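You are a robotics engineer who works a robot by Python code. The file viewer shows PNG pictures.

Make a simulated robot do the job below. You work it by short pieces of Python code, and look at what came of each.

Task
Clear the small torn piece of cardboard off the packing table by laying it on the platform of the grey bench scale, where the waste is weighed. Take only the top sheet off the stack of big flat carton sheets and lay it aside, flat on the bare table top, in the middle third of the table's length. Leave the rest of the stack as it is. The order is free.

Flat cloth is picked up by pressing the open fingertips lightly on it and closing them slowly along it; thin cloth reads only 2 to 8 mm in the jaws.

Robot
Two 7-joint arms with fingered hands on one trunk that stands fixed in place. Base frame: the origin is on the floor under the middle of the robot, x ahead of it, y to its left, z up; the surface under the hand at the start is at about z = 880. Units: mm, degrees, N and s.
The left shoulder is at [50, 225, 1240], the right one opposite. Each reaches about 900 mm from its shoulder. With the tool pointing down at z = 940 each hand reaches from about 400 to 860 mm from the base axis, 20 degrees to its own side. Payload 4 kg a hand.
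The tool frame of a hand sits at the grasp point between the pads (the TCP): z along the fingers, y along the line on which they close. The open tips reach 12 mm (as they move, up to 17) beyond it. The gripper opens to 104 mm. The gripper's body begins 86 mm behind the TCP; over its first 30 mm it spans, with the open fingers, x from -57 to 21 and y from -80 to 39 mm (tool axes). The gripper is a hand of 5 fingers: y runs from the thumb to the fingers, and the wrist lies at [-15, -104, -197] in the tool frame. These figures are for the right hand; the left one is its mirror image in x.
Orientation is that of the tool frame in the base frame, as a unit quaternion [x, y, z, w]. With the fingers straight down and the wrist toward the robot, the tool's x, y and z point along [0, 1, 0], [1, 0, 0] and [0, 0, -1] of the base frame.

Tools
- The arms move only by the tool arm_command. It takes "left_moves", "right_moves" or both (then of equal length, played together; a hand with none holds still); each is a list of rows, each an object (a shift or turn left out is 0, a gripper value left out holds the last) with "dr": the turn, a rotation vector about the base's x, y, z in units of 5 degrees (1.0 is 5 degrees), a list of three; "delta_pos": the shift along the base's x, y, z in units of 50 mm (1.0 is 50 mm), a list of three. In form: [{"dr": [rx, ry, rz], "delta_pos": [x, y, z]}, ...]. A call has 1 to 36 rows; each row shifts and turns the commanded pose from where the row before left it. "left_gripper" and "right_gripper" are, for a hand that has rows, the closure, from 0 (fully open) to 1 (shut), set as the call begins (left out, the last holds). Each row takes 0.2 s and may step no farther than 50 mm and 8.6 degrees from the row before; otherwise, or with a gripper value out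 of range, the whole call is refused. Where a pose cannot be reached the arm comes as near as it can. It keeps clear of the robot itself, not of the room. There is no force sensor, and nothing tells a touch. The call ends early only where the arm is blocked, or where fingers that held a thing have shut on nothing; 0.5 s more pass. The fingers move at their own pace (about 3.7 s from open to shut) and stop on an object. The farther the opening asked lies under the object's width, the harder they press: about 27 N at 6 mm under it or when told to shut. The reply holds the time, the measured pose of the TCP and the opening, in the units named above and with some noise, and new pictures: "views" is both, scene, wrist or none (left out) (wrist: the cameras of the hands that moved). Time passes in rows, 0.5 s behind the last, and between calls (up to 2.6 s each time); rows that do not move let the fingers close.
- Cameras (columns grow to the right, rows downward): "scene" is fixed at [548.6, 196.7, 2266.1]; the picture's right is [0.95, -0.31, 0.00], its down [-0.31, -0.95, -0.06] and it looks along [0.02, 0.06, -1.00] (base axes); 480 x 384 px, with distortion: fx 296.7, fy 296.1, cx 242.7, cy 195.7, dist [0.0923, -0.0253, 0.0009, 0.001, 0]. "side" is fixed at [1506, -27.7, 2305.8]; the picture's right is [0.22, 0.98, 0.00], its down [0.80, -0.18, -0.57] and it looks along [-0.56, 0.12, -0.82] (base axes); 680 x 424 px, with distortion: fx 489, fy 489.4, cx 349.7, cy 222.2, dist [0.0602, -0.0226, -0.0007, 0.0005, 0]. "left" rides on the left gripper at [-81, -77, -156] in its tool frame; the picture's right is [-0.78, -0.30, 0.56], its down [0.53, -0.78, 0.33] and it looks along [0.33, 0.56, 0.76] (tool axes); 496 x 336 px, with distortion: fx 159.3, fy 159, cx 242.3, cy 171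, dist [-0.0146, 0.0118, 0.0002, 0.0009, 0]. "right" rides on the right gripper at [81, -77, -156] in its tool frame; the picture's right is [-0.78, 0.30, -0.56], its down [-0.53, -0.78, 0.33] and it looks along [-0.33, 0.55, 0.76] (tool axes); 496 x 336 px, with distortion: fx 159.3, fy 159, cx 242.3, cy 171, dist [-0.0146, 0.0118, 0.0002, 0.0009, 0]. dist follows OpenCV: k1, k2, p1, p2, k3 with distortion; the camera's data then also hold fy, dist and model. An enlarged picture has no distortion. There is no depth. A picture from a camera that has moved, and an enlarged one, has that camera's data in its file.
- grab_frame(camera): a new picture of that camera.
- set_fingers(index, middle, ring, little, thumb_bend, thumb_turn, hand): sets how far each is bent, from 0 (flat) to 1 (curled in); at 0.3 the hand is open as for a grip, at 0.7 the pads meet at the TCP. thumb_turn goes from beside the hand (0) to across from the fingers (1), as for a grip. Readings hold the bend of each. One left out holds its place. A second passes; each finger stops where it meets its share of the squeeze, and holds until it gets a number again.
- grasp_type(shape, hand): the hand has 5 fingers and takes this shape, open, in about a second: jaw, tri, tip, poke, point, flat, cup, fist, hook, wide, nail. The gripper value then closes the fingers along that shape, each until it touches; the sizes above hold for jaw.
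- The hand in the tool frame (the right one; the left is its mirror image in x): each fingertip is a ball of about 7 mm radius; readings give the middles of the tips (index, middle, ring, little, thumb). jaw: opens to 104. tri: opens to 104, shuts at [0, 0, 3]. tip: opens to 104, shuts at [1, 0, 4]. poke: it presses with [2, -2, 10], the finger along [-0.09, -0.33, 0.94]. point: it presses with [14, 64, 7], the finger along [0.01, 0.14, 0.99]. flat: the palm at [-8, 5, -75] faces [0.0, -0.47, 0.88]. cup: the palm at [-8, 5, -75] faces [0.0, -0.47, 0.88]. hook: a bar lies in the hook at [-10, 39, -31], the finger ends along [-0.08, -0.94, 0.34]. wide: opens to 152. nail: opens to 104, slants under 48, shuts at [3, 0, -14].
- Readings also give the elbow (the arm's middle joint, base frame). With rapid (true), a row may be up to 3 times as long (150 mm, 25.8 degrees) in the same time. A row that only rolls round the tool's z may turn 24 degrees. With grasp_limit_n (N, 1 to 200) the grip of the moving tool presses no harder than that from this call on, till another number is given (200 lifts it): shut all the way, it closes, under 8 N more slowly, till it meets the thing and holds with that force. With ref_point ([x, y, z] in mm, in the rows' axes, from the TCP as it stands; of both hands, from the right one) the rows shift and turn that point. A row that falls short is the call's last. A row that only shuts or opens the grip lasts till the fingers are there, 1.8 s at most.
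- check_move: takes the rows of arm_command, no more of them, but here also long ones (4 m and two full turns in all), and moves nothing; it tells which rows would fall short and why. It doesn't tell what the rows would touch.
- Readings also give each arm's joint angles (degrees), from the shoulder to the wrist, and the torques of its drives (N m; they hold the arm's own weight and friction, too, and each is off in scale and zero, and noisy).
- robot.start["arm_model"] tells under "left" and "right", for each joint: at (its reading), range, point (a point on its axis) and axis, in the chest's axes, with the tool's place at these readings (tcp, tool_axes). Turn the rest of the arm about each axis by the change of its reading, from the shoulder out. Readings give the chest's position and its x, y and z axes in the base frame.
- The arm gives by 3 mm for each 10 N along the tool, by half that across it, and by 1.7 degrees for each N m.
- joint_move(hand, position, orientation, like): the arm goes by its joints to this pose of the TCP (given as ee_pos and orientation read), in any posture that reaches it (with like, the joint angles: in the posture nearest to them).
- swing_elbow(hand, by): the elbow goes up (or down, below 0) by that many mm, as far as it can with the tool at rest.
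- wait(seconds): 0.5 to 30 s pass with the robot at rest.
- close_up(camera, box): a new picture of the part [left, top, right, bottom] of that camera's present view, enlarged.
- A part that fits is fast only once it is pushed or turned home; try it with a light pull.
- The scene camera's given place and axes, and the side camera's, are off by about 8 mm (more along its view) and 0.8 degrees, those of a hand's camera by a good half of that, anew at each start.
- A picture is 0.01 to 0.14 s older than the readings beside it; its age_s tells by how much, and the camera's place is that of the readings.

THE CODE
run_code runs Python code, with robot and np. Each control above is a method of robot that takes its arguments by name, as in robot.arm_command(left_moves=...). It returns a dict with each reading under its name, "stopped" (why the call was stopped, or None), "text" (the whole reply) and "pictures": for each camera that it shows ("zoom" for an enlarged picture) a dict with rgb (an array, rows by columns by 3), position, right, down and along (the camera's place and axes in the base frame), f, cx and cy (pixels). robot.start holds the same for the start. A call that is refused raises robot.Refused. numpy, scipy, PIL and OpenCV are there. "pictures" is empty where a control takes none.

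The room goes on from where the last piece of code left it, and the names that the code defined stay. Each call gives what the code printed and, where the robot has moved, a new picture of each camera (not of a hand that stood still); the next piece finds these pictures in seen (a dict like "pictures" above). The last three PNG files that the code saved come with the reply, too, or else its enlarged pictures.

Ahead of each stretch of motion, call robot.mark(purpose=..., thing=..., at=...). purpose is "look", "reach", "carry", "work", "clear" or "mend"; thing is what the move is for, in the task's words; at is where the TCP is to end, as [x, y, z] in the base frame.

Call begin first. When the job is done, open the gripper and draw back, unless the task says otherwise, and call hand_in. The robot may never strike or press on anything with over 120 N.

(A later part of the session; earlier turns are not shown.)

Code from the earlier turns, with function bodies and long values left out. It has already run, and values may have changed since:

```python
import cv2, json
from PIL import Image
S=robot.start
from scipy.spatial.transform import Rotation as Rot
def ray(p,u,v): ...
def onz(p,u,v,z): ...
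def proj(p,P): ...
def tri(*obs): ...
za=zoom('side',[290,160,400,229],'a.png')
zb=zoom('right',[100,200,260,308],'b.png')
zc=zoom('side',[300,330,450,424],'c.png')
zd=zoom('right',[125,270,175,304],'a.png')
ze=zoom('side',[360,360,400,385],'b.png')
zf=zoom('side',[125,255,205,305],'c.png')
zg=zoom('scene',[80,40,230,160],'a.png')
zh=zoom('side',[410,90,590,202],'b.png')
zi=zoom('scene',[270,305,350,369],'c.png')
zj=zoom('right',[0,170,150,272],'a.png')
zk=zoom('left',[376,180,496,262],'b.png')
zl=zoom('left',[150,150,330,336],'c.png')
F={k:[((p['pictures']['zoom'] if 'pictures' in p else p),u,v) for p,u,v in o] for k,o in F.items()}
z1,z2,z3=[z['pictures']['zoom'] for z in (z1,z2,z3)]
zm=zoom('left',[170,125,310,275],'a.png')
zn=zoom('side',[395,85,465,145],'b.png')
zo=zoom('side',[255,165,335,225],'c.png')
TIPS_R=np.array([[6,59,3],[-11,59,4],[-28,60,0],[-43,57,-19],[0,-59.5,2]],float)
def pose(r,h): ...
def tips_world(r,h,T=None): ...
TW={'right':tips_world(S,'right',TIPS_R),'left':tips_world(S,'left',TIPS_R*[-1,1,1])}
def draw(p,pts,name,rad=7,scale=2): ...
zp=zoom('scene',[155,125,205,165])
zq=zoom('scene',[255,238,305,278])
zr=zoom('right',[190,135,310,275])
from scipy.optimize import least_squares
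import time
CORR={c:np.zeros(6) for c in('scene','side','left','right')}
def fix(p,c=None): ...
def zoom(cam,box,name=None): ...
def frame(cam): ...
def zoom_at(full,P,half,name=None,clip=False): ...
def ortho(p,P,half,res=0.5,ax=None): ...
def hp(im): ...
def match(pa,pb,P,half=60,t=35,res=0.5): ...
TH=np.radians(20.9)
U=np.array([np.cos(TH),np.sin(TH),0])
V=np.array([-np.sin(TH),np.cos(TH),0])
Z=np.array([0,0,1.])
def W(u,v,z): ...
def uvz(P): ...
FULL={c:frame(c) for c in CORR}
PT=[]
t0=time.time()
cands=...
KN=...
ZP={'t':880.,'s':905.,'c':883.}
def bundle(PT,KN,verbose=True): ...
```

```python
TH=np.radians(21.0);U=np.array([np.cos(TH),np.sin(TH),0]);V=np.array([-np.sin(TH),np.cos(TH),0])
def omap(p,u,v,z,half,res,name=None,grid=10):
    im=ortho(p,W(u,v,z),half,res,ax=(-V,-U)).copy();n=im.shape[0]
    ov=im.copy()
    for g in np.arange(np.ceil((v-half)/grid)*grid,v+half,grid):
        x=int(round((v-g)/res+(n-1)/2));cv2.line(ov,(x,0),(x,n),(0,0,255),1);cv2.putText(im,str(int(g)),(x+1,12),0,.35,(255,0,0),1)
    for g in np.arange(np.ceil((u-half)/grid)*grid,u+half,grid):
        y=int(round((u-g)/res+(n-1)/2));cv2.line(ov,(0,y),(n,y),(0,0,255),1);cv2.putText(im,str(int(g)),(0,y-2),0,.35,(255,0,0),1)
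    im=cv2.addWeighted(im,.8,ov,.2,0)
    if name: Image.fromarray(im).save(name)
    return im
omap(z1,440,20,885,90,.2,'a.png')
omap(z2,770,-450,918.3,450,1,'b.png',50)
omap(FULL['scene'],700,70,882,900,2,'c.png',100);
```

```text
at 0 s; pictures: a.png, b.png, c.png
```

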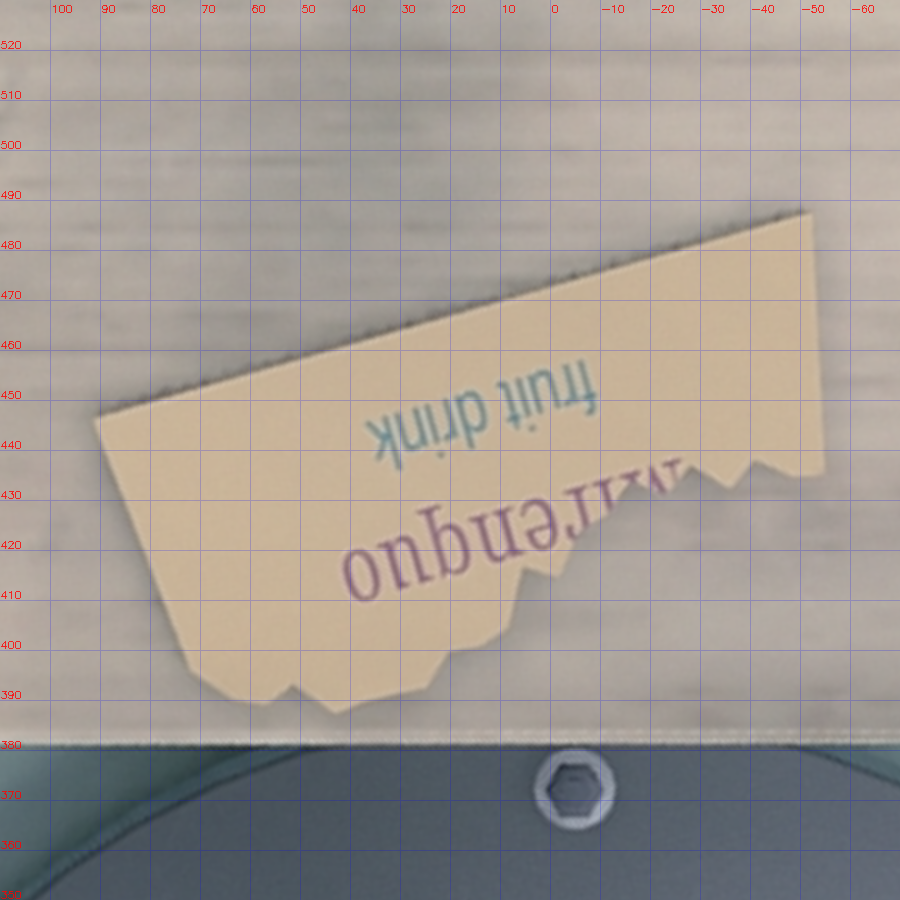

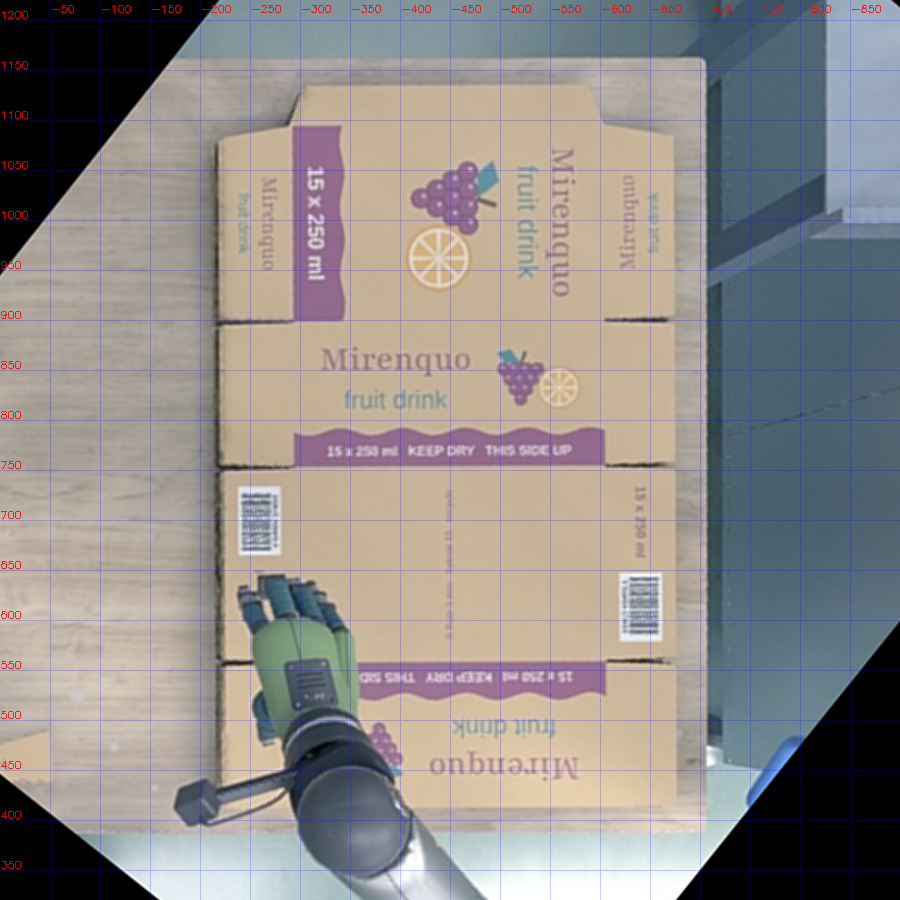

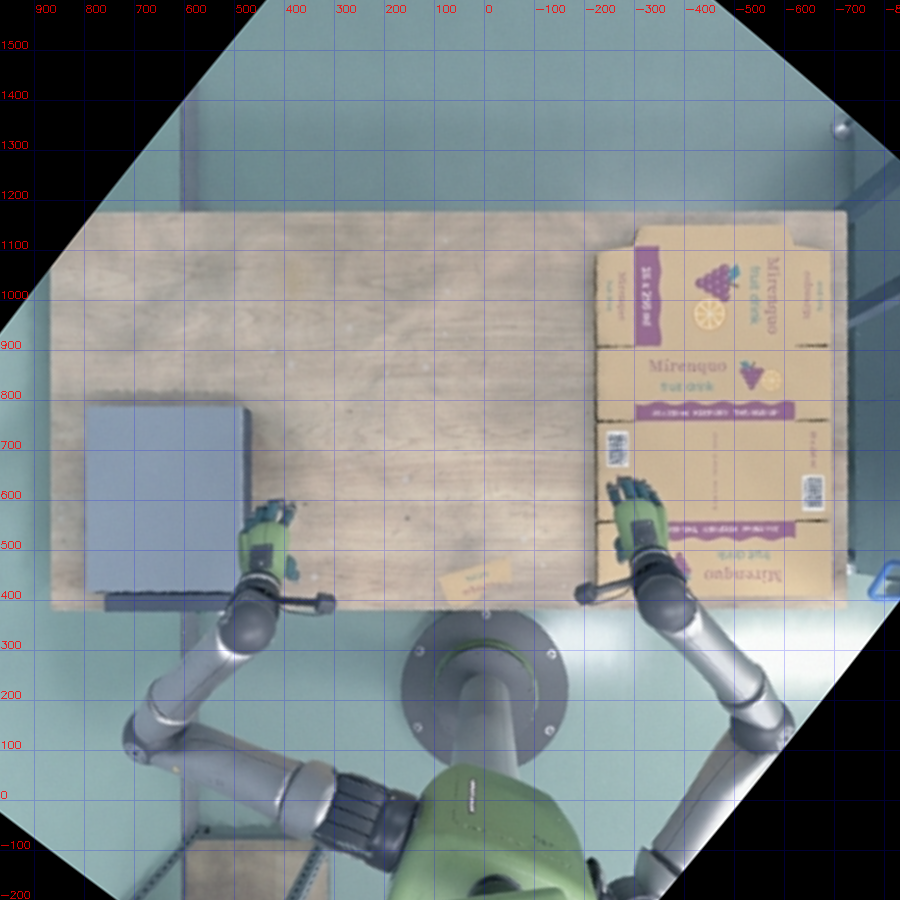

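```python
from scipy.spatial.transform import Slerp, RotationSpline
from scipy.interpolate import CubicSpline, PchipInterpolator
AM=S['arm_model'];CH=np.array([0,0,1240.])
def fk(h,q):
    m=AM[h];R=np.eye(3);t=np.zeros(3);pts=[];axs=[]
    for i in range(7):
        a=np.array(m['axis'][i]);a=a/np.linalg.norm(a);p=np.array(m['point'][i])
        pts.append(R@p+t+CH);axs.append(R@a)
        Ri=Rot.from_rotvec(a*np.radians(q[i]-m['at'][i])).as_matrix()
        t=t+R@(p-Ri@p);R=R@Ri
    return R@np.array(m['tcp'])+t+CH,Rot.from_matrix(R@np.array(m['tool_axes']).T),np.array(pts),np.array(axs)
def ori(head,pitch=0,roll=0):
    # head: heading in the table frame; pitch: 0 = fingers down, 90 = level; roll about tool z
    R0=Rot.from_matrix(np.array([[0,1,0],[1,0,0],[0,0,-1.]]).T)
    return Rot.from_euler('z',head+np.degrees(TH),degrees=True)*Rot.from_euler('y',-pitch,degrees=True)*R0*Rot.from_euler('z',roll,degrees=True)
CMD={'left':(np.array([381.9,479.6,1140.7]),Rot.from_quat(S['left_orientation'])),'right':(np.array([600.6,0.,1158.8]),Rot.from_quat(S['right_orientation']))}
def path(start,wps,n,ts=None,ease=True):
    Ps=np.array([start[0]]+[w[0] for w in wps]);Rs=Rot.concatenate([start[1]]+[w[1] for w in wps])
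    if ts is None:
        d=np.maximum(np.linalg.norm(np.diff(Ps,axis=0),axis=1)/50,np.degrees((Rs[1:]*Rs[:-1].inv()).magnitude())/8.6)+1e-6
        ts=np.r_[0,np.cumsum(d)]/d.sum()
    s=np.arange(1,n+1)/n
    if ease:
        w=np.minimum(1,np.minimum(np.arange(n)+1,n-np.arange(n))/min(3.,max(1,n/3)));s=np.cumsum(w)/w.sum()
    s=np.clip(s,0,1)
    P=PchipInterpolator(ts,Ps)(s);R=Slerp(ts,Rs)(s)
    return [(P[i],R[i]) for i in range(n)]
def rows(start,pl):
    out=[];p,R=start
    for q,Q in pl:
        dp=(q-p)/50;dr=np.degrees((Q*R.inv()).as_rotvec())/5
        assert np.linalg.norm(dp)<=1.0 and np.linalg.norm(dr)<=1.71,(np.linalg.norm(dp),np.linalg.norm(dr))
        out.append({'delta_pos':dp.tolist(),'dr':dr.tolist()});p,R=q,Q
    return out
LOG=[]
def show(r,hs):
    for h in hs:
        p,R=pose(r,h)
        print(h,'t',r['clock'],'uvz',uvz(p),'err',uvz(p-CMD[h][0]),'rot',uvz(np.degrees((R*CMD[h][1].inv()).as_rotvec())),'open',r[h+'_opening'],'bend',r[h+'_bend'])
        print('  tips',r[h+'_fingertips']);print('  q',r[h+'_joint angles'],'tau',r[h+'_joint torques'])
    if r['stopped']: print('STOPPED',r['stopped'],r['text'])
def go(left=None,right=None,**kw):
    a={}
    for h,pl in(('left',left),('right',right)):
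        if pl: a[h+'_moves']=rows(CMD[h],pl)
    r=robot.arm_command(**a,**kw)
    for h,pl in(('left',left),('right',right)):
        if pl: CMD[h]=pl[-1]
    LOG.append((dict(CMD),r));show(r,[h for h,pl in(('left',left),('right',right)) if pl]);return r
def longrows(start,pl):
    out=[];p,R=start
    for q,Q in pl:
        out.append({'delta_pos':((q-p)/50).tolist(),'dr':(np.degrees((Q*R.inv()).as_rotvec())/5).tolist()});p,R=q,Q
    return out
def chk(left=None,right=None):
    a={h+'_moves':longrows(CMD[h],pl) for h,pl in(('left',left),('right',right)) if pl}
    r=robot.check_move(**a);print(r['text']);return r
r=chk(left=[(W(452,-14,930),ori(16.2)),(W(452,-14,878),ori(16.2)),(W(452,-14,1000),ori(16.2)),(W(560,590,1000),ori(30)),(W(560,590,945),ori(30))])
print(r)
for pit in(60,75,90):
    print(pit)
    chk(left=[(W(400,-50,1000),ori(-10,pit/2)),(W(440,-300,930),ori(-20,pit)),(W(360,-300,918),ori(-20,pit)),(W(360,-300,970),ori(-20,pit)),(W(360,220,970),ori(-20,pit)),(W(360,220,884),ori(-20,pit))],
       right=[(W(450,-500,1050),ori(0,pit/2)),(W(440,-600,930),ori(20,pit)),(W(360,-600,918),ori(20,pit)),(W(360,-600,970),ori(20,pit)),(W(360,-80,970),ori(20,pit)),(W(360,-80,884),ori(20,pit))])
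```

```text
left hand would fall short: row 1, 2, 3 (row 1: joint 1, 2 at its end (1 is at the shoulder); short by 46.0 mm and 1.0 degrees; another posture of the arm reaches the last pose)
left fingertips at the last pose, as now bent (base frame): [[353.0, 793.0, 942.0], [340.0, 805.0, 941.0], [327.0, 816.0, 945.0], [314.0, 823.0, 964.0], [274.0, 706.0, 943.0]]
{'stopped': None, 'text': 'left hand would fall short: row 1, 2, 3 (row 1: joint 1, 2 at its end (1 is at the shoulder); short by 46.0 mm and 1.0 degrees; another posture of the arm reaches the last pose)\nleft fingertips at the last pose, as now bent (base frame): [[353.0, 793.0, 942.0], [340.0, 805.0, 941.0], [327.0, 816.0, 945.0], [314.0, 823.0, 964.0], [274.0, 706.0, 943.0]]', 'left hand would fall short': 'row 1, 2, 3 (row 1: joint 1, 2 at its end (1 is at the shoulder); short by 46.0 mm and 1.0 degrees; another posture of the arm reaches the last pose)', 'left fingertips at the last pose, as now bent (base frame)': [[353.0, 793.0, 942.0], [340.0, 805.0, 941.0], [327.0, 816.0, 945.0], [314.0, 823.0, 964.0], [274.0, 706.0, 943.0]], 'pictures': {}}
60
left hand would fall short: row 1, 2, 3, 4, 5, 6 (row 1: joint 4 at its end (1 is at the shoulder); short by 308.0 mm and 26.0 degrees; another posture of the arm reaches the last pose)
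left fingertips at the last pose, as now bent (base frame): [[289.0, 329.0, 933.0], [290.0, 346.0, 933.0], [287.0, 363.0, 936.0], [269.0, 378.0, 943.0], [229.0, 334.0, 832.0]]
right fingertips at the last pose, as now bent (base frame): [[384.0, 80.0, 932.0], [397.0, 68.0, 933.0], [405.0, 52.0, 935.0], [402.0, 30.0, 943.0], [344.0, 36.0, 832.0]]
75
left hand would fall short: row 1, 2, 3, 4, 5, 6 (row 1: joint 4 at its end (1 is at the shoulder); short by 317.0 mm and 31.0 degrees; another posture of the arm reaches the last pose)
left fingertips at the last pose, as now bent (base frame): [[275.0, 329.0, 939.0], [276.0, 346.0, 940.0], [272.0, 363.0, 942.0], [253.0, 378.0, 944.0], [244.0, 334.0, 826.0]]
right fingertips at the last pose, as now bent (base frame): [[374.0, 71.0, 939.0], [386.0, 59.0, 940.0], [394.0, 43.0, 941.0], [390.0, 19.0, 944.0], [354.0, 45.0, 826.0]]
90
left hand would fall short: row 1, 2, 3, 4, 5, 6 (row 1: joint 4 at its end (1 is at the shoulder); short by 322.0 mm and 38.0 degrees; another posture of the arm reaches the last pose)
left fingertips at the last pose, as now bent (base frame): [[260.0, 329.0, 942.0], [261.0, 346.0, 943.0], [257.0, 363.0, 944.0], [237.0, 377.0, 941.0], [259.0, 335.0, 825.0]]
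right fingertips at the last pose, as now bent (base frame): [[363.0, 61.0, 942.0], [375.0, 49.0, 943.0], [383.0, 33.0, 943.0], [378.0, 9.0, 941.0], [366.0, 56.0, 825.0]]
at 0 s; pictures: scene, side
```

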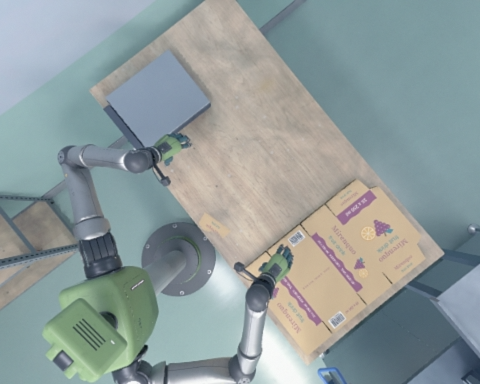

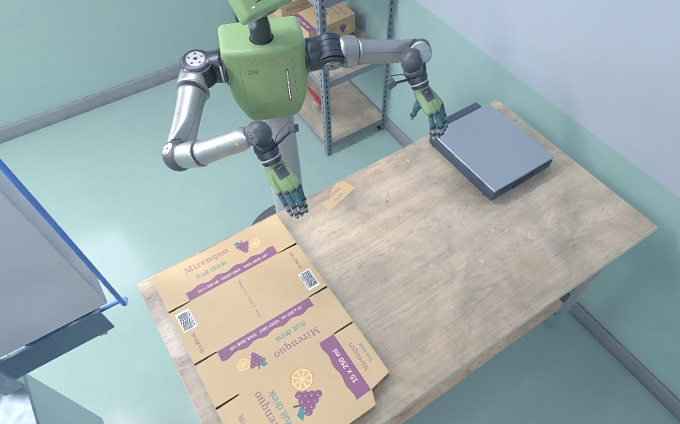

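```python
def ik(h,P,R,q0,wq=0.02):
    rg=np.array(AM[h]['range'])
    def res(q):
        p,Q,_,_=fk(h,q)
        return np.r_[p-P,np.degrees((Q*R.inv()).as_rotvec())*4,(q-q0)*wq]
    s=least_squares(res,np.clip(q0,rg[:,0]+1,rg[:,1]-1),bounds=(rg[:,0],rg[:,1]),max_nfev=60)
    return s.x,np.linalg.norm(s.fun[:6])
rng=np.random.default_rng(0)
def sols(h,P,R,n=12):
    rg=np.array(AM[h]['range']);out=[]
    for i in range(n):
        q,e=ik(h,P,R,rng.uniform(rg[:,0],rg[:,1]),.002)
        if e<1: out.append(q)
    return out
for q in sols('left',W(452,-14,878),ori(16.2)): print(q.round(0),fk('left',q)[2][3],fk('left',q)[2][5])
for via in (W(520,250,1000),W(560,200,1020),W(600,200,1050),W(520,120,950)):
    print(uvz(via));chk(left=[(via,ori(10)),(W(452,-14,920),ori(16.2)),(W(452,-14,875),ori(16.2)),(W(452,-14,920),ori(16.2)),(W(520,300,1000),ori(25)),(W(560,590,1000),ori(30)),(W(560,590,945),ori(30))])
chk(right=[(W(452,-14,920),ori(16.2)),(W(452,-14,875),ori(16.2)),(W(452,-14,920),ori(16.2)),(W(520,300,1000),ori(45)),(W(530,560,1000),ori(70)),(W(530,560,945),ori(70))]);
```

```text
[  13.   16.  -38.  124.  164.  114. -113.] [142.5 312.4 913.3] [ 334.8   97.7 1075.2]
[  51.   38.  -81.  124. -157.  111.  -68.] [ 277.7  423.1 1061.5] [ 334.8   97.7 1075.2]
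[  81.   35. -112.  124. -140.   98.  -46.] [ 342.6  409.8 1183.8] [ 334.7   97.7 1075.2]
[ -5. -23. -12. 124. -47. -89.  28.] [ 43.7  84.4 918.9] [ 334.7   97.7 1075.2]
[  37.   34.  -65.  124.   11. -115.   99.] [ 236.1  405.1 1003.7] [ 334.8   97.7 1075.2]
[ 520.  250. 1000.]
every row is in reach
left fingertips at the last pose, as now bent (base frame): [[353.0, 793.0, 942.0], [340.0, 805.0, 941.0], [327.0, 816.0, 945.0], [314.0, 823.0, 964.0], [274.0, 706.0, 943.0]]
[ 560.  200. 1020.]
left hand would fall short: row 2, 3, 4, 5 (row 2: joint 1, 2 at its end (1 is at the shoulder); short by 54.0 mm and 1.0 degrees; another posture of the arm reaches the last pose)
left fingertips at the last pose, as now bent (base frame): [[353.0, 793.0, 942.0], [340.0, 805.0, 941.0], [327.0, 816.0, 945.0], [314.0, 823.0, 964.0], [274.0, 706.0, 943.0]]
[ 600.  200. 1050.]
left hand would fall short: row 2, 3, 4, 5 (row 2: joint 1, 2 at its end (1 is at the shoulder); short by 55.0 mm and 1.0 degrees; another posture of the arm reaches the last pose)
left fingertips at the last pose, as now bent (base frame): [[353.0, 793.0, 942.0], [340.0, 805.0, 941.0], [327.0, 816.0, 945.0], [314.0, 823.0, 964.0], [274.0, 706.0, 943.0]]
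[520. 120. 950.]
left hand would fall short: row 2, 3, 4, 5 (row 2: joint 1, 2 at its end (1 is at the shoulder); short by 57.0 mm and 3.0 degrees; another posture of the arm reaches the last pose)
left fingertips at the last pose, as now bent (base frame): [[353.0, 793.0, 942.0], [340.0, 805.0, 941.0], [327.0, 816.0, 945.0], [314.0, 823.0, 964.0], [274.0, 706.0, 943.0]]
right hand would fall short: row 4, 5, 6 (row 4: the arm would meet the robot's body; short by 123.0 mm and 11.0 degrees; no clear posture reaches the last pose from here)
right fingertips at the last pose, as now bent (base frame): [[287.0, 770.0, 942.0], [304.0, 772.0, 941.0], [321.0, 772.0, 945.0], [336.0, 770.0, 964.0], [295.0, 654.0, 943.0]]
at 0 s; pictures: scene, side
```

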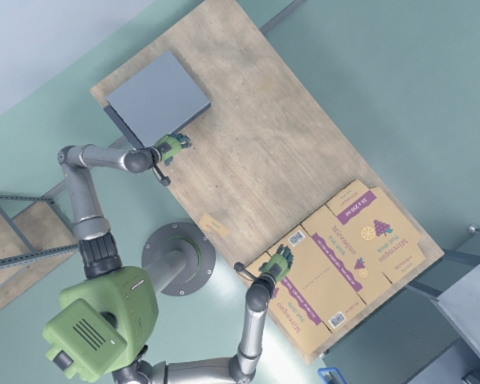

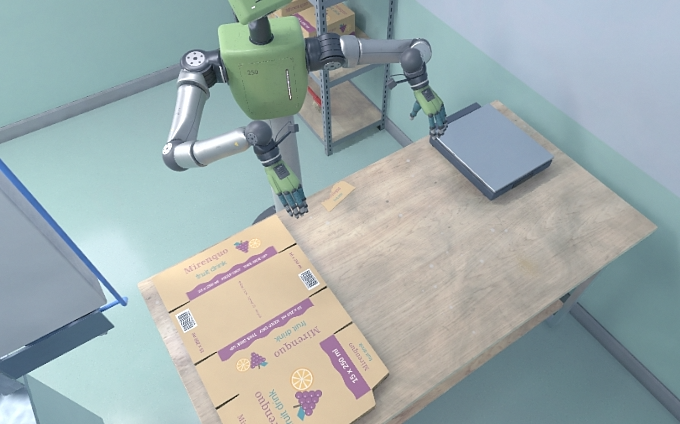

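```python
def track(h,pl,q0,every=1):
    q=np.array(q0,float)
    for i,(P,R) in enumerate(pl):
        q,e=ik(h,P,R,q,.05)
        if i%every==0 or i==len(pl)-1: print(i,uvz(P).round(0),q.round(0),round(e,1),'elbow',uvz(fk(h,q)[2][3]).round(0))
    return q
for vias in ([(520,250,1000)],[(500,240,1000)],[(480,230,1000)],[(480,200,1000)],[(500,250,970)]):
    pl=path(CMD['left'],[(W(*v),ori(10)) for v in vias]+[(W(452,-14,915),ori(16.2))],16)
    print(vias);chk(left=pl+[(W(452,-14,872),ori(16.2))])
pl=path(CMD['left'],[(W(500,240,1000),ori(10)),(W(452,-14,915),ori(16.2))],16)
track('left',pl,S['left_joint angles']);
```

```text
[(520, 250, 1000)]
every row is in reach
left fingertips at the last pose, as now bent (base frame): [[477.0, 179.0, 869.0], [467.0, 194.0, 868.0], [458.0, 208.0, 872.0], [447.0, 218.0, 891.0], [380.0, 113.0, 870.0]]
[(500, 240, 1000)]
every row is in reach
left fingertips at the last pose, as now bent (base frame): [[477.0, 179.0, 869.0], [467.0, 194.0, 868.0], [458.0, 208.0, 872.0], [446.0, 218.0, 891.0], [380.0, 114.0, 870.0]]
[(480, 230, 1000)]
left hand would fall short: row 8 (row 8: joint 4 at its end (1 is at the shoulder); short by 10.0 mm and 0.0 degrees; another posture of the arm reaches the last pose)
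left fingertips at the last pose, as now bent (base frame): [[477.0, 180.0, 869.0], [468.0, 194.0, 868.0], [458.0, 208.0, 872.0], [447.0, 218.0, 891.0], [380.0, 114.0, 870.0]]
[(480, 200, 1000)]
every row is in reach
left fingertips at the last pose, as now bent (base frame): [[477.0, 180.0, 869.0], [468.0, 194.0, 868.0], [458.0, 208.0, 872.0], [447.0, 218.0, 891.0], [380.0, 114.0, 870.0]]
[(500, 250, 970)]
every row is in reach
left fingertips at the last pose, as now bent (base frame): [[477.0, 179.0, 869.0], [467.0, 193.0, 868.0], [458.0, 208.0, 872.0], [446.0, 218.0, 891.0], [380.0, 113.0, 870.0]]
0 [ 527.  308. 1130.] [-29.  74.  56. 129.  65. -95.  47.] 0.0 elbow [ 223.  521. 1165.]
1 [ 524.  301. 1107.] [-30.  73.  54. 131.  62. -94.  49.] 0.0 elbow [ 217.  521. 1158.]
2 [ 519.  289. 1076.] [-33.  72.  49. 134.  58. -91.  53.] 0.0 elbow [ 210.  521. 1152.]
3 [ 514.  276. 1047.] [-34.  72.  44. 136.  53. -88.  58.] 0.0 elbow [ 208.  522. 1152.]
4 [ 508.  260. 1022.] [-36.  73.  39. 138.  48. -85.  65.] 0.0 elbow [ 212.  523. 1159.]
5 [ 501.  243. 1003.] [-36.  77.  33. 139.  45. -83.  73.] 0.0 elbow [ 225.  522. 1175.]
6 [495. 225. 988.] [-38.  84.  27. 140.  42. -81.  83.] 0.0 elbow [ 249.  519. 1207.]
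7 [489. 203. 974.] [-44.  95.  26. 141.  40. -77.  97.] 0.0 elbow [ 289.  503. 1255.]
8 [483. 179. 960.] [-52. 105.  28. 141.  38. -76. 109.] 0.0 elbow [ 332.  472. 1289.]
9 [478. 153. 948.] [-59. 115.  32. 141.  38. -77. 120.] 0.0 elbow [ 373.  434. 1304.]
10 [472. 124. 937.] [-66. 123.  37. 139.  39. -79. 128.] 0.0 elbow [ 407.  392. 1308.]
11 [467.  92. 928.] [-66. 135.  35. 138.  43. -78. 138.] 0.0 elbow [ 437.  331. 1329.]
12 [462.  59. 921.] [-66. 146.  35. 135.  47. -76. 146.] 0.0 elbow [ 453.  267. 1346.]
13 [457.  23. 917.] [-66. 147.  38. 133.  51. -74. 145.] 19.9 elbow [ 454.  260. 1348.]
14 [454.  -1. 915.] [-66. 147.  40. 132.  53. -72. 144.] 35.0 elbow [ 454.  259. 1348.]
15 [452. -14. 915.] [-66. 147.  42. 132.  54. -72. 143.] 42.6 elbow [ 454.  259. 1349.]
at 0 s; pictures: scene, side
```

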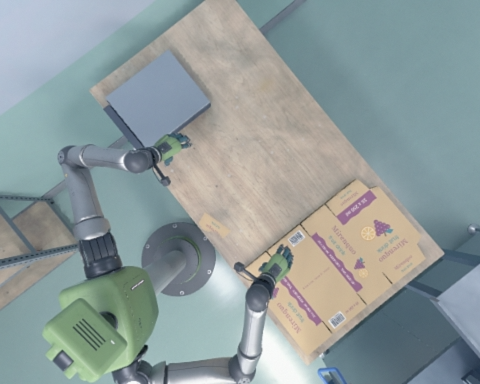

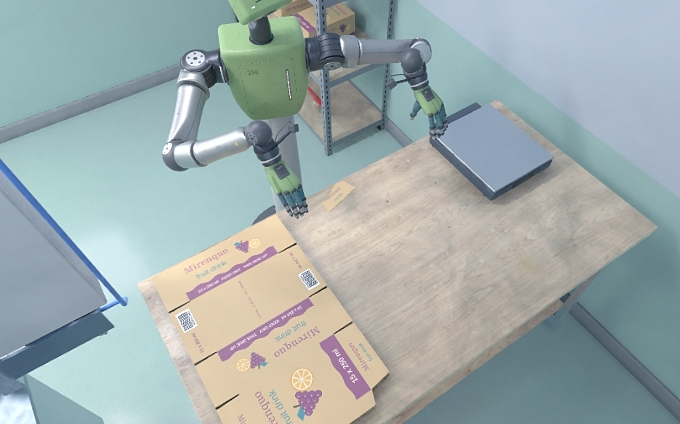

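```python
def chk(left=None,right=None,full=False):
    a={h+'_moves':longrows(CMD[h],pl) for h,pl in(('left',left),('right',right)) if pl}
    r=robot.check_move(**a);print(r['text'] if full else ' | '.join(l for l in r['text'].split('\n') if 'fingertips' not in l));return r
pre=[(W(530,270,975),ori(10)),(W(452,-14,915),ori(16.2)),(W(452,-14,875),ori(16.2)),(W(452,-14,915),ori(16.2)),(W(560,250,975),ori(10)),(W(580,560,985),ori(10)),(W(580,560,945),ori(10)),(W(580,560,985),ori(10))]
chk(left=pre)
for hd in(-20,-30,-40):
  for pit in(70,80,90):
    print(hd,pit,end=' ')
    chk(left=pre+[(W(540,250,985),ori(0,15)),(W(420,-50,985),ori(-20,45)),(W(310,-240,918),ori(hd,pit)),(W(360,-270,918),ori(hd,pit)),(W(360,-270,960),ori(hd,pit)),(W(360,0,960),ori(hd,pit)),(W(360,250,960),ori(hd,pit)),(W(360,250,884),ori(hd,pit))])
for q in sols('left',W(360,-270,918),ori(-30,80),16): print(q.round(0),fk('left',q)[2][3],fk('left',q)[2][5])
```

```text
every row is in reach
-20 70 left hand would fall short: row 10, 11, 12, 13, 14, 15, 16 (row 10: joint 4 at its end (1 is at the shoulder); short by 259.0 mm and 29.0 degrees; another posture of the arm reaches the last pose)
-20 80 left hand would fall short: row 10, 11, 12, 13, 14, 15 (row 10: joint 4 at its end (1 is at the shoulder); short by 259.0 mm and 29.0 degrees; another posture of the arm reaches the last pose)
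-20 90 left hand would fall short: row 10, 11, 12, 13, 14 (row 10: joint 4 at its end (1 is at the shoulder); short by 259.0 mm and 29.0 degrees; another posture of the arm reaches the last pose)
-30 70 left hand would fall short: row 10, 11, 12, 13, 14, 15 (row 10: joint 4 at its end (1 is at the shoulder); short by 259.0 mm and 29.0 degrees; another posture of the arm reaches the last pose)
-30 80 left hand would fall short: row 10, 11, 12, 13, 14, 15 (row 10: joint 4 at its end (1 is at the shoulder); short by 259.0 mm and 29.0 degrees; another posture of the arm reaches the last pose)
-30 90 left hand would fall short: row 10, 11, 12, 13, 14 (row 10: joint 4 at its end (1 is at the shoulder); short by 259.0 mm and 29.0 degrees; another posture of the arm reaches the last pose)
-40 70 left hand would fall short: row 10, 11, 12, 13, 14, 15 (row 10: joint 4 at its end (1 is at the shoulder); short by 259.0 mm and 29.0 degrees; another posture of the arm reaches the last pose)
-40 80 left hand would fall short: row 10, 11, 12, 13, 14, 15 (row 10: joint 4 at its end (1 is at the shoulder); short by 259.0 mm and 29.0 degrees; another posture of the arm reaches the last pose)
-40 90 left hand would fall short: row 10, 11, 12, 13, 14 (row 10: joint 4 at its end (1 is at the shoulder); short by 259.0 mm and 29.0 degrees; another posture of the arm reaches the last pose)
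[  -6.   -4.  -52.   87. -136.  -52.  120.] [ 26.4 185.5 892.4] [225.4 -75.  849.4]
[-13. -10. -42.  87.  26.  46. -49.] [-12.4 148.1 903.7] [225.5 -75.1 849.4]
[  47.    1. -119.   87.  -68. -108.  108.] [301.4 211.4 996. ] [225.4 -75.  849.4]
[  8.   4. -70.  87.  67.  66. -71.] [107.6 230.5 894.2] [225.5 -75.1 849.4]
[-14. -11. -41.  87.  24.  46. -48.] [-16.  143.8 905.4] [225.5 -75.1 849.4]
[ 28.   7. -95.  87. -90. -87. 104.] [214.5 245.2 931. ] [225.4 -75.  849.4]
[ -3.  -2. -56.  87.  50.  55. -64.] [ 44.5 198.5 890.4] [225.5 -75.1 849.4]
[-22. -23. -27.  87.  -6.  43. -26.] [-52.9  79.7 938. ] [225.5 -75.  849.4]
at 0 s; pictures: scene, side
```

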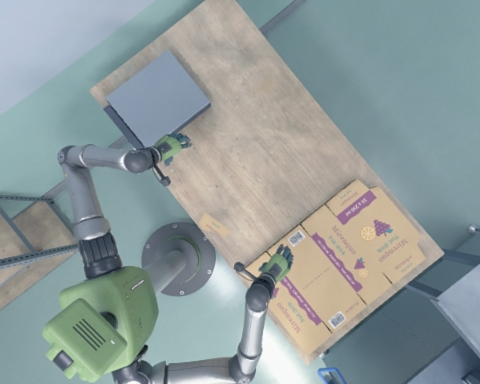

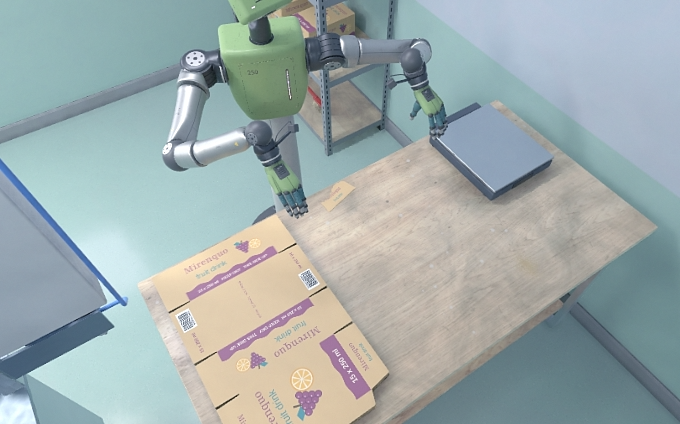

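```python
for hd in(0,-15,-30):
  for pit in(85,100):
    print(hd,pit,end=' ')
    chk(left=pre+[(W(470,520,1040),ori(0,25)),(W(360,450,990),ori(hd/2,60)),(W(350,330,920),ori(hd,pit)),(W(355,0,918),ori(hd,pit)),(W(360,-270,918),ori(hd,pit)),(W(360,-270,960),ori(hd,pit)),(W(360,0,960),ori(hd,pit)),(W(360,250,960),ori(hd,pit)),(W(360,250,884),ori(hd,pit))])
for hd in(0,15,30):
  for pit in(85,100):
    print('R',hd,pit,end=' ')
    chk(right=[(W(570,-450,930),ori(0)),(W(495,-450,930),ori(0)),(W(440,-480,1000),ori(0,20)),(W(320,-560,980),ori(hd/2,55)),(W(310,-600,918),ori(hd,pit)),(W(360,-600,918),ori(hd,pit)),(W(360,-600,960),ori(hd,pit)),(W(360,-80,960),ori(hd,pit)),(W(360,-80,884),ori(hd,pit))])
```

```text
0 85 left hand would fall short: row 11, 12, 13, 14, 15, 16, 17 (row 11: joint 2, 3 at its end (1 is at the shoulder); short by 128.0 mm and 23.0 degrees; another posture of the arm reaches the last pose)
0 100 left hand would fall short: row 11, 12, 13, 14, 15, 16, 17 (row 11: joint 2, 3 at its end (1 is at the shoulder); short by 130.0 mm and 37.0 degrees; another posture of the arm reaches the last pose)
-15 85 left hand would fall short: row 11, 12, 13, 14, 15, 16, 17 (row 11: joint 2, 3 at its end (1 is at the shoulder); short by 114.0 mm and 22.0 degrees; another posture of the arm reaches the last pose)
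-15 100 left hand would fall short: row 11, 12, 13, 14, 15, 16, 17 (row 11: joint 2, 3 at its end (1 is at the shoulder); short by 119.0 mm and 35.0 degrees; another posture of the arm reaches the last pose)
-30 85 left hand would fall short: row 11, 12, 13, 14, 15, 16, 17 (row 11: joint 2, 3 at its end (1 is at the shoulder); short by 96.0 mm and 20.0 degrees; another posture of the arm reaches the last pose)
-30 100 left hand would fall short: row 11, 12, 13, 14, 15, 16, 17 (row 11: joint 2, 3 at its end (1 is at the shoulder); short by 106.0 mm and 32.0 degrees; another posture of the arm reaches the last pose)
R 0 85 every row is in reach
R 0 100 every row is in reach
R 15 85 every row is in reach
R 15 100 every row is in reach
R 30 85 every row is in reach
R 30 100 right hand would fall short: row 5, 6 (row 5: joint 6 at its end (1 is at the shoulder); short by 5.0 mm and 3.0 degrees; another posture of the arm reaches the last pose)
at 0 s; pictures: scene, side
```

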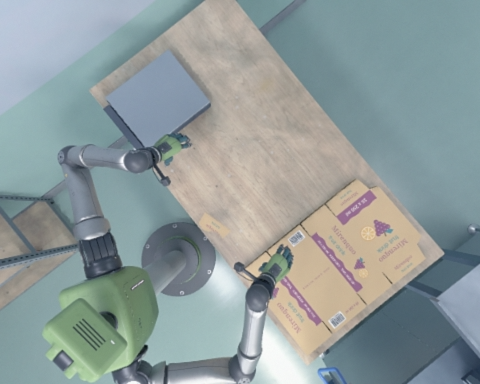

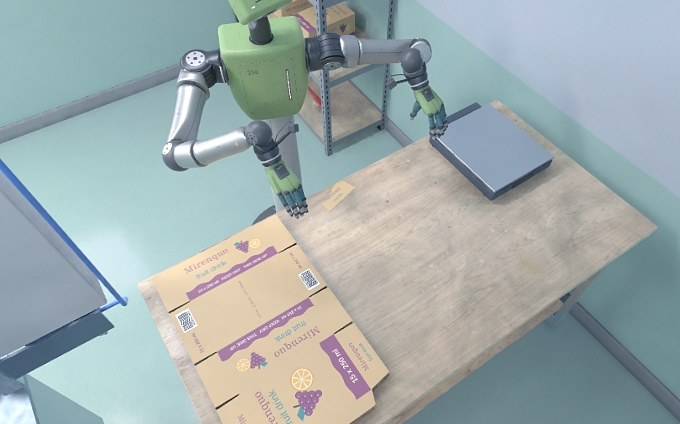

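```python
for vias in ([(530,270,975)],[(540,270,965)],[(520,260,985)],[(540,250,985)],[(550,280,985)]):
    pl=path(CMD['left'],[(W(*v),ori(10)) for v in vias]+[(W(452,-14,905),ori(16.2))],16)
    print(vias,end=' ');chk(left=pl+[(W(452,-14,868),ori(16.2))])
pl=[(W(360,v,z),ori(-15,90)) for v,z in[(-270,918),(-270,960),(-200,960),(-130,960),(-60,960),(0,960),(60,960),(130,960),(190,960),(250,960),(250,884)]]
track('left',pl,[0,0,-60,87,55,60,-66]);
```

```text
[(530, 270, 975)] every row is in reach
[(540, 270, 965)] every row is in reach
[(520, 260, 985)] every row is in reach
[(540, 250, 985)] every row is in reach
[(550, 280, 985)] every row is in reach
0 [ 360. -270.  918.] [  3.  -9. -60.  69.  47.  79. -67.] 0.0 elbow [129. 112. 899.]
1 [ 360. -270.  960.] [  2.  -8. -60.  78.  47.  74. -72.] 0.0 elbow [125. 120. 897.]
2 [ 360. -200.  960.] [ -3.   2. -59.  91.  48.  72. -72.] 0.0 elbow [118. 190. 890.]
3 [ 360. -130.  960.] [ -8.  12. -58. 101.  49.  72. -71.] 0.0 elbow [114. 258. 896.]
4 [360. -60. 960.] [-13.  23. -56. 109.  50.  74. -68.] 0.0 elbow [113. 325. 916.]
5 [360.  -0. 960.] [-17.  32. -53. 113.  51.  78. -65.] 0.0 elbow [115. 379. 943.]
6 [360.  60. 960.] [-22.  41. -51. 116.  53.  83. -60.] 0.0 elbow [121. 427. 980.]
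7 [360. 130. 960.] [-28.  52. -48. 118.  55.  91. -54.] 0.0 elbow [ 134.  473. 1030.]
8 [360. 190. 960.] [-33.  60. -46. 116.  58.  99. -48.] 0.0 elbow [ 150.  501. 1076.]
9 [360. 250. 960.] [-38.  68. -45. 114.  62. 108. -42.] 0.0 elbow [ 169.  518. 1117.]
10 [360. 250. 884.] [-31.  57. -47.  97.  60. 107. -34.] 0.0 elbow [ 141.  491. 1058.]
at 0 s; pictures: scene, side
```

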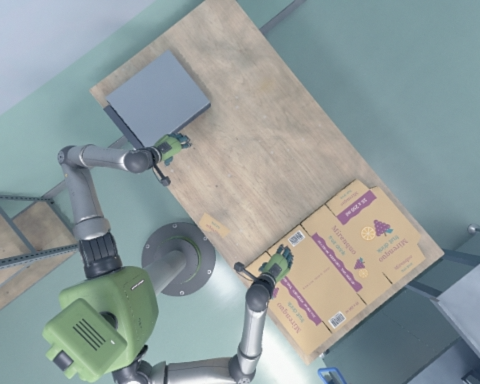

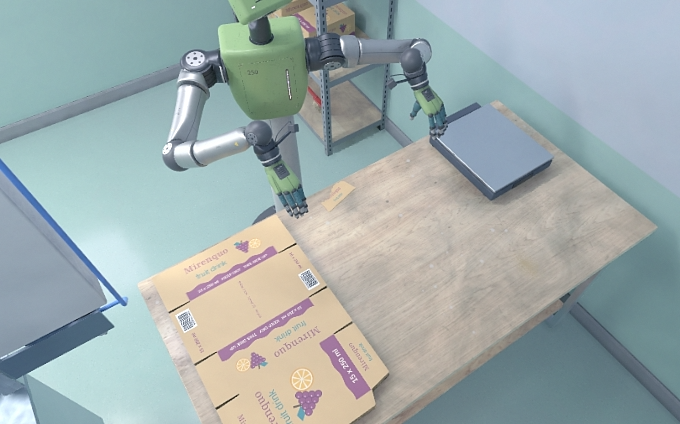

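```python
tgt=W(452,-14,906)
robot.mark(purpose='reach',thing='small torn piece of cardboard',at=W(452,-14,882).round(0).tolist())
r=robot.grasp_type(shape='nail',hand='left');show(r,['left'])
pl=path(CMD['left'],[(W(530,265,980),ori(10)),(tgt,ori(16.2))],16)
r=go(left=pl,left_gripper=0.47)
print(uvz(tips_world(r,'left')))
```

```text
left t 0.9 uvz [ 528.3  310.5 1140.9] err [-0.1 -0.4  0.2] rot [0.  0.  0.1] open 103.1 bend [0.31, 0.9, 0.92, 0.92, 0.3, 0.97]
  tips [[-1.8, 59.0, 2.3], [8.5, -4.3, -42.0], [24.5, -7.5, -49.9], [36.9, -6.8, -55.7], [-0.8, -58.6, 1.8]]
  q [-28.0, 74.9, 57.2, 127.9, 66.7, -96.4, 45.9] tau [6.08, 11.29, 7.56, -1.47, -0.61, 0.67, 0.11]
left t 5.2 uvz [453.9 -14.6 906.7] err [ 1.9 -0.6  0.7] rot [ 0.2  0.1 -0. ] open 55.1 bend [0.54, 0.93, 0.95, 0.96, 0.38, 1.0]
  tips [[-0.2, 34.5, -9.4], [9.4, -4.2, -46.1], [25.0, -6.9, -56.3], [35.8, -8.6, -61.5], [-0.6, -34.5, -9.0]]
  q [51.7, 37.2, -76.2, 126.6, 24.6, -115.2, 109.8] tau [14.02, 0.3, 6.83, 2.48, -0.73, -0.16, 0.14]
[[487.1  -5.3 916.1]
 [447.3  -7.  952.8]
 [440.4   7.2 963.1]
 [435.7  17.1 968.4]
 [420.9 -24.9 915.7]]
at 5 s; pictures: scene, left, side
```

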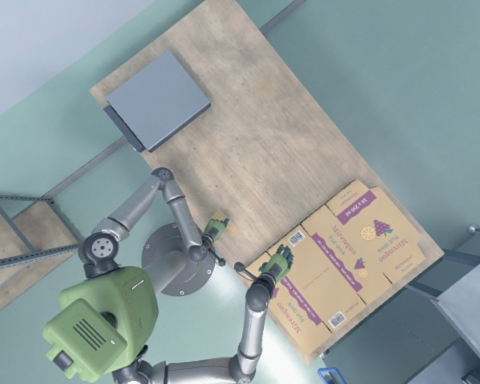

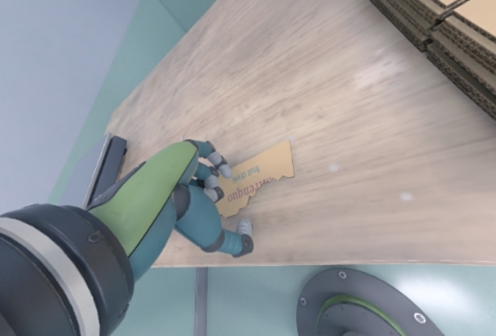

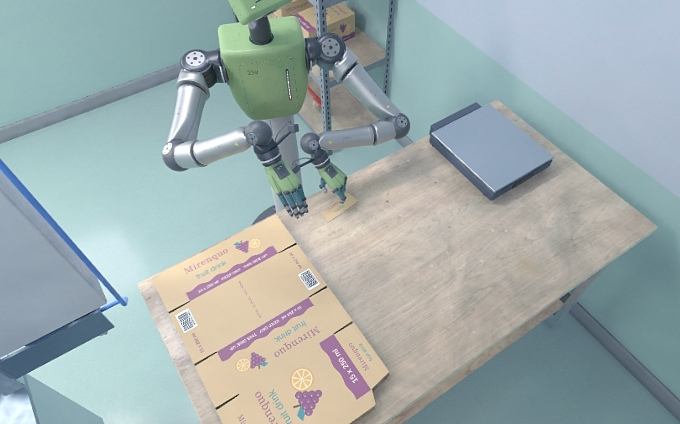

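```python
FULL={c:frame(c) for c in CORR}
def addpts(cands,cams,ref='side',half=45,t=28,thr=.8):
    for kind,P in cands:
        zr_=zoom_at(FULL[ref],P,half)
        if zr_ is None: continue
        obs=[(zr_,*proj(fix(zr_),P)[0])];out=[]
        for c in cams:
            z=zoom_at(FULL[c],P,half)
            if z is None: continue
            s,Q=match(zr_,z,P,half,t)
            out.append((c,round(s,2),None if Q is None else uvz(Q-P)[:2].round(1).tolist()))
            if s>thr: obs.append((z,*proj(fix(z),Q)[0]))
        print(kind,uvz(P),out)
        if len(obs)>1: PT.append(dict(kind=kind,P=P.copy(),obs=obs))
addpts([('t',W(u,v,ZP['t'])) for u,v in[(523,-85),(470,-118),(420,-110),(600,-50),(600,-130),(700,0),(430,-170)]]+[('c',W(465,-40,885))],['left','right'])
bundle(PT,KN)
y1=zoom('left',[190,130,320,260],'a.png')
y2=zoom('left',[376,0,496,125],'b.png')
y3=zoom('side',[305,170,375,228],'c.png')
```

```text
t [523.  -85.  882.1] [('left', 0.37, [1.8, 17.2]), ('right', 0.83, [1.4, -0.2])]
t [ 470.  -118.   882.1] [('left', 0.28, [-0.1, 0.7]), ('right', 0.26, [-0.4, 0.6])]
t [ 420.  -110.   882.1] [('left', 0, None), ('right', 0, None)]
t [600.  -50.  882.1] [('left', 0.99, [0.5, -0.0]), ('right', 0.99, [-0.0, 0.3])]
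t [ 600.  -130.   882.1] [('left', 0.97, [0.7, 0.3]), ('right', 0.97, [-0.1, 0.1])]
t [700.    0.  882.1] [('left', 0.99, [0.7, 0.6]), ('right', 0.99, [0.0, 0.2])]
t [ 430.  -170.   882.1] [('left', 0.21, [3.1, 3.7]), ('right', 0.24, [2.9, 4.1])]
c [465. -40. 885.] [('left', 0.67, [0.0, 0.1]), ('right', 0.67, [-0.2, 0.3])]
scene [-6.08, -7.59, -0.95, -0.71, 0.38, -0.58]
side [4.26, -4.63, -8.71, 0.13, -0.12, 0.08]
left [2.57, -0.25, -2.64, -0.36, 0.48, 0.01]
right [0.61, -0.2, 2.19, -0.23, 0.08, 0.0]
{'t': (np.float64(882.4), np.float64(0.7)), 's': (np.float64(918.5), np.float64(0.8)), 'c': (np.float64(884.2), np.float64(1.0))} rms 0.2 max 0.83
known [ 0.9 -0.   0.2  0.3 -1.4 -0.4 -0.2 -0.2 -0.8 -0.4  0.8 -0.   0.5  0.6
 -0.9  0.2 -0.1  0.2  0.6  0.   0.7 -1.3  0.4  1.   0.1 -0.1 -0.2 -0.3
 -0.1 -0.4]
at 5 s; pictures: a.png, b.png, c.png
```

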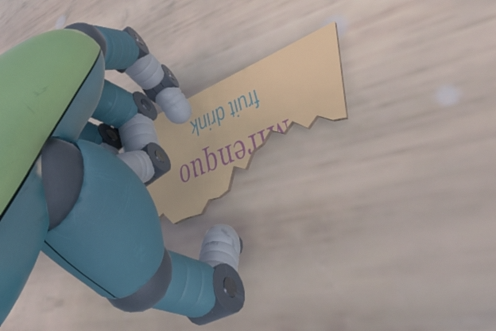

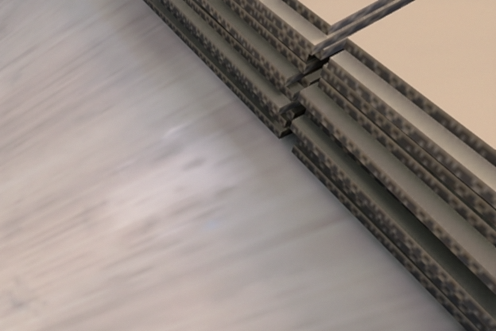

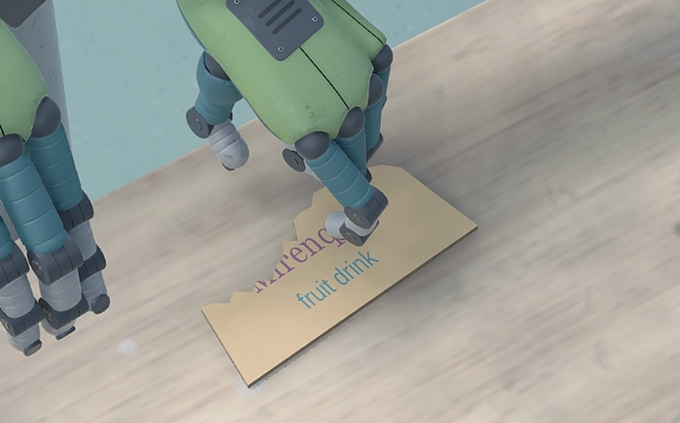

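```python
R=ori(16.2)
pl=[(W(451.3,-14.2,899),R),(W(450.7,-14.4,891),R),(W(450.5,-14.4,885.5),R),(W(450.5,-14.4,882.5),R),(W(450.5,-14.4,880.8),R)]
r=go(left=pl)
print(uvz(tips_world(r,'left')))
y1=zoom('left',[195,140,315,260],'a.png')
y3=zoom('side',[315,175,365,215],'c.png')
def jac(h,q):
    p,R,pts,ax=fk(h,q);return np.cross(ax,(p-pts)/1000)
print(np.round(uvz(jac('left',r['left_joint angles'])).T,3).tolist())
```

```text
left t 6.6 uvz [450.5 -13.4 882.2] err [0.  1.  1.4] rot [-0.  -0.3 -0. ] open 54.8 bend [0.54, 0.93, 0.95, 0.96, 0.38, 1.0]
  tips [[-0.2, 34.5, -9.4], [9.4, -4.2, -46.1], [25.0, -6.9, -56.3], [35.8, -8.6, -61.5], [-0.6, -34.5, -9.0]]
  q [49.2, 37.2, -78.1, 125.0, 21.0, -112.6, 110.5] tau [12.09, 1.41, 5.41, 2.19, -0.24, -0.18, 0.09]
[[483.6  -4.  891.8]
 [443.6  -5.6 928.3]
 [436.6   8.7 938.4]
 [431.9  18.6 943.6]
 [417.5 -23.6 891. ]]
[[0.335, 0.24, 0.232, -0.261, -0.189, -0.017, 0.021], [-0.128, 0.463, -0.111, -0.135, 0.034, -0.22, -0.031], [0.376, -0.05, 0.273, 0.174, -0.098, -0.026, 0.009]]
at 7 s; pictures: scene, left, side, a.png, c.png
```

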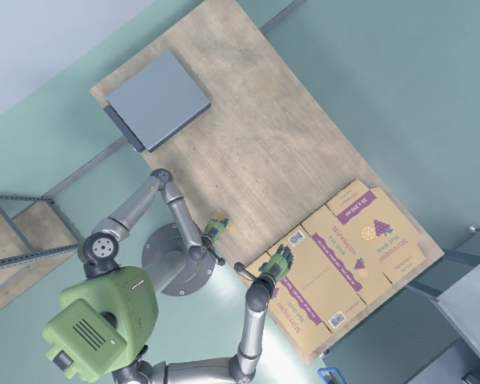

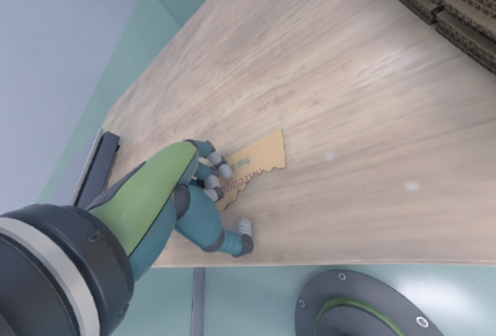

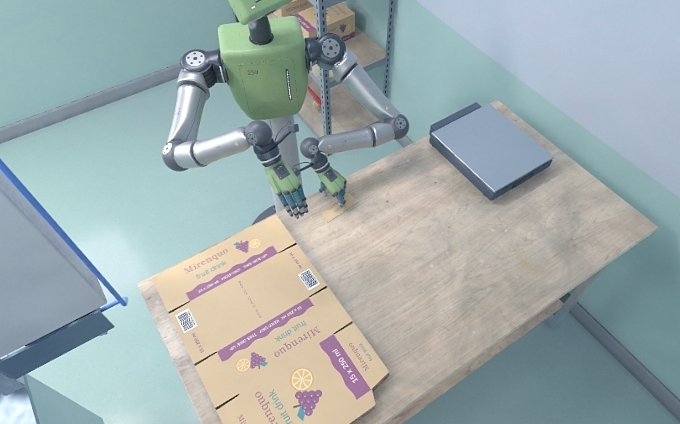

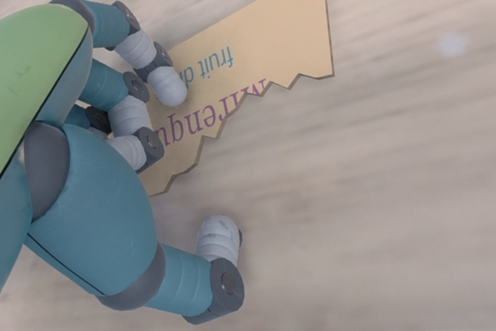

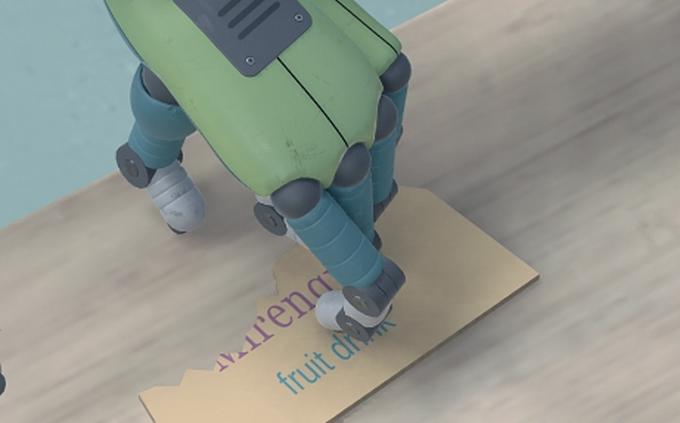

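```python
T=tips_world(r,'left')
pts=np.array([T[0],T[4],W(446.3,91,885),W(487.5,-52,885),W(435,-54.5,885)])
draw(fix(y1),pts,'a.png');draw(fix(y3),pts,'b.png',scale=1.5)
for nm,a,b in(('index',(171,91),(333,313)),('thumb',(221,234),(183,211)),('C',(333,75),(139,395))):
    X,e=tri((fix(y1),*a),(fix(y3),*b));p,R_=pose(r,'left');print(nm,uvz(X),np.round(e,1),R_.inv().apply(X-p))
print(r['text'])
```

```text
index [484.5  -5.1 893.2] [0.9 0.9] [ -1.4  35.1 -10.8]
thumb [418.7 -25.3 892.9] [0. 0.] [ -2.5 -33.8 -10.9]
C [471.7 -76.3 883.8] [0.2 0.2] [-66.2   2.9  -1.5]
clock: 6.6
left_ee_pos: [425.4, 148.9, 882.2]
left_orientation: [0.445, 0.896, 0.002, 0.002]
left_opening: 54.8
left_shape: nail
left_bend: [0.54, 0.93, 0.95, 0.96, 0.38, 1.0]
left_fingertips: [[-0.2, 34.5, -9.4], [9.4, -4.2, -46.1], [25.0, -6.9, -56.3], [35.8, -8.6, -61.5], [-0.6, -34.5, -9.0]]
left_joint angles: [49.2, 37.2, -78.1, 125.0, 21.0, -112.6, 110.5]
left_joint torques: [12.09, 1.41, 5.41, 2.19, -0.24, -0.18, 0.09]
left_elbow: [275.0, 421.7, 1056.4]
right_ee_pos: [600.9, 0.2, 1158.9]
right_orientation: [0.525, 0.851, 0.0, 0.0]
right_opening: 103.9
right_shape: jaw
right_bend: [0.3, 0.3, 0.3, 0.3, 0.3, 0.97]
right_fingertips: [[5.9, 57.3, 3.4], [-10.9, 58.5, 3.6], [-27.9, 58.9, 0.4], [-42.6, 58.0, -18.8], [-0.3, -59.3, 1.4]]
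right_joint angles: [79.8, 17.8, -55.9, 90.9, 56.3, -90.8, 34.0]
right_joint torques: [14.58, -0.77, 6.36, 1.0, -0.5, 0.57, -0.11]
right_elbow: [385.1, -315.7, 1190.8]
left joints allow a turn about the tool's z of: [290.0, -50.0]
chest position: [0.1, -0.2, 1239.4]
chest axes: [[1.0, 0.0, 0.0001], [0.0, 1.0, 0.0], [-0.0001, 0.0, 1.0]]
at 7 s; pictures: a.png, b.png
```

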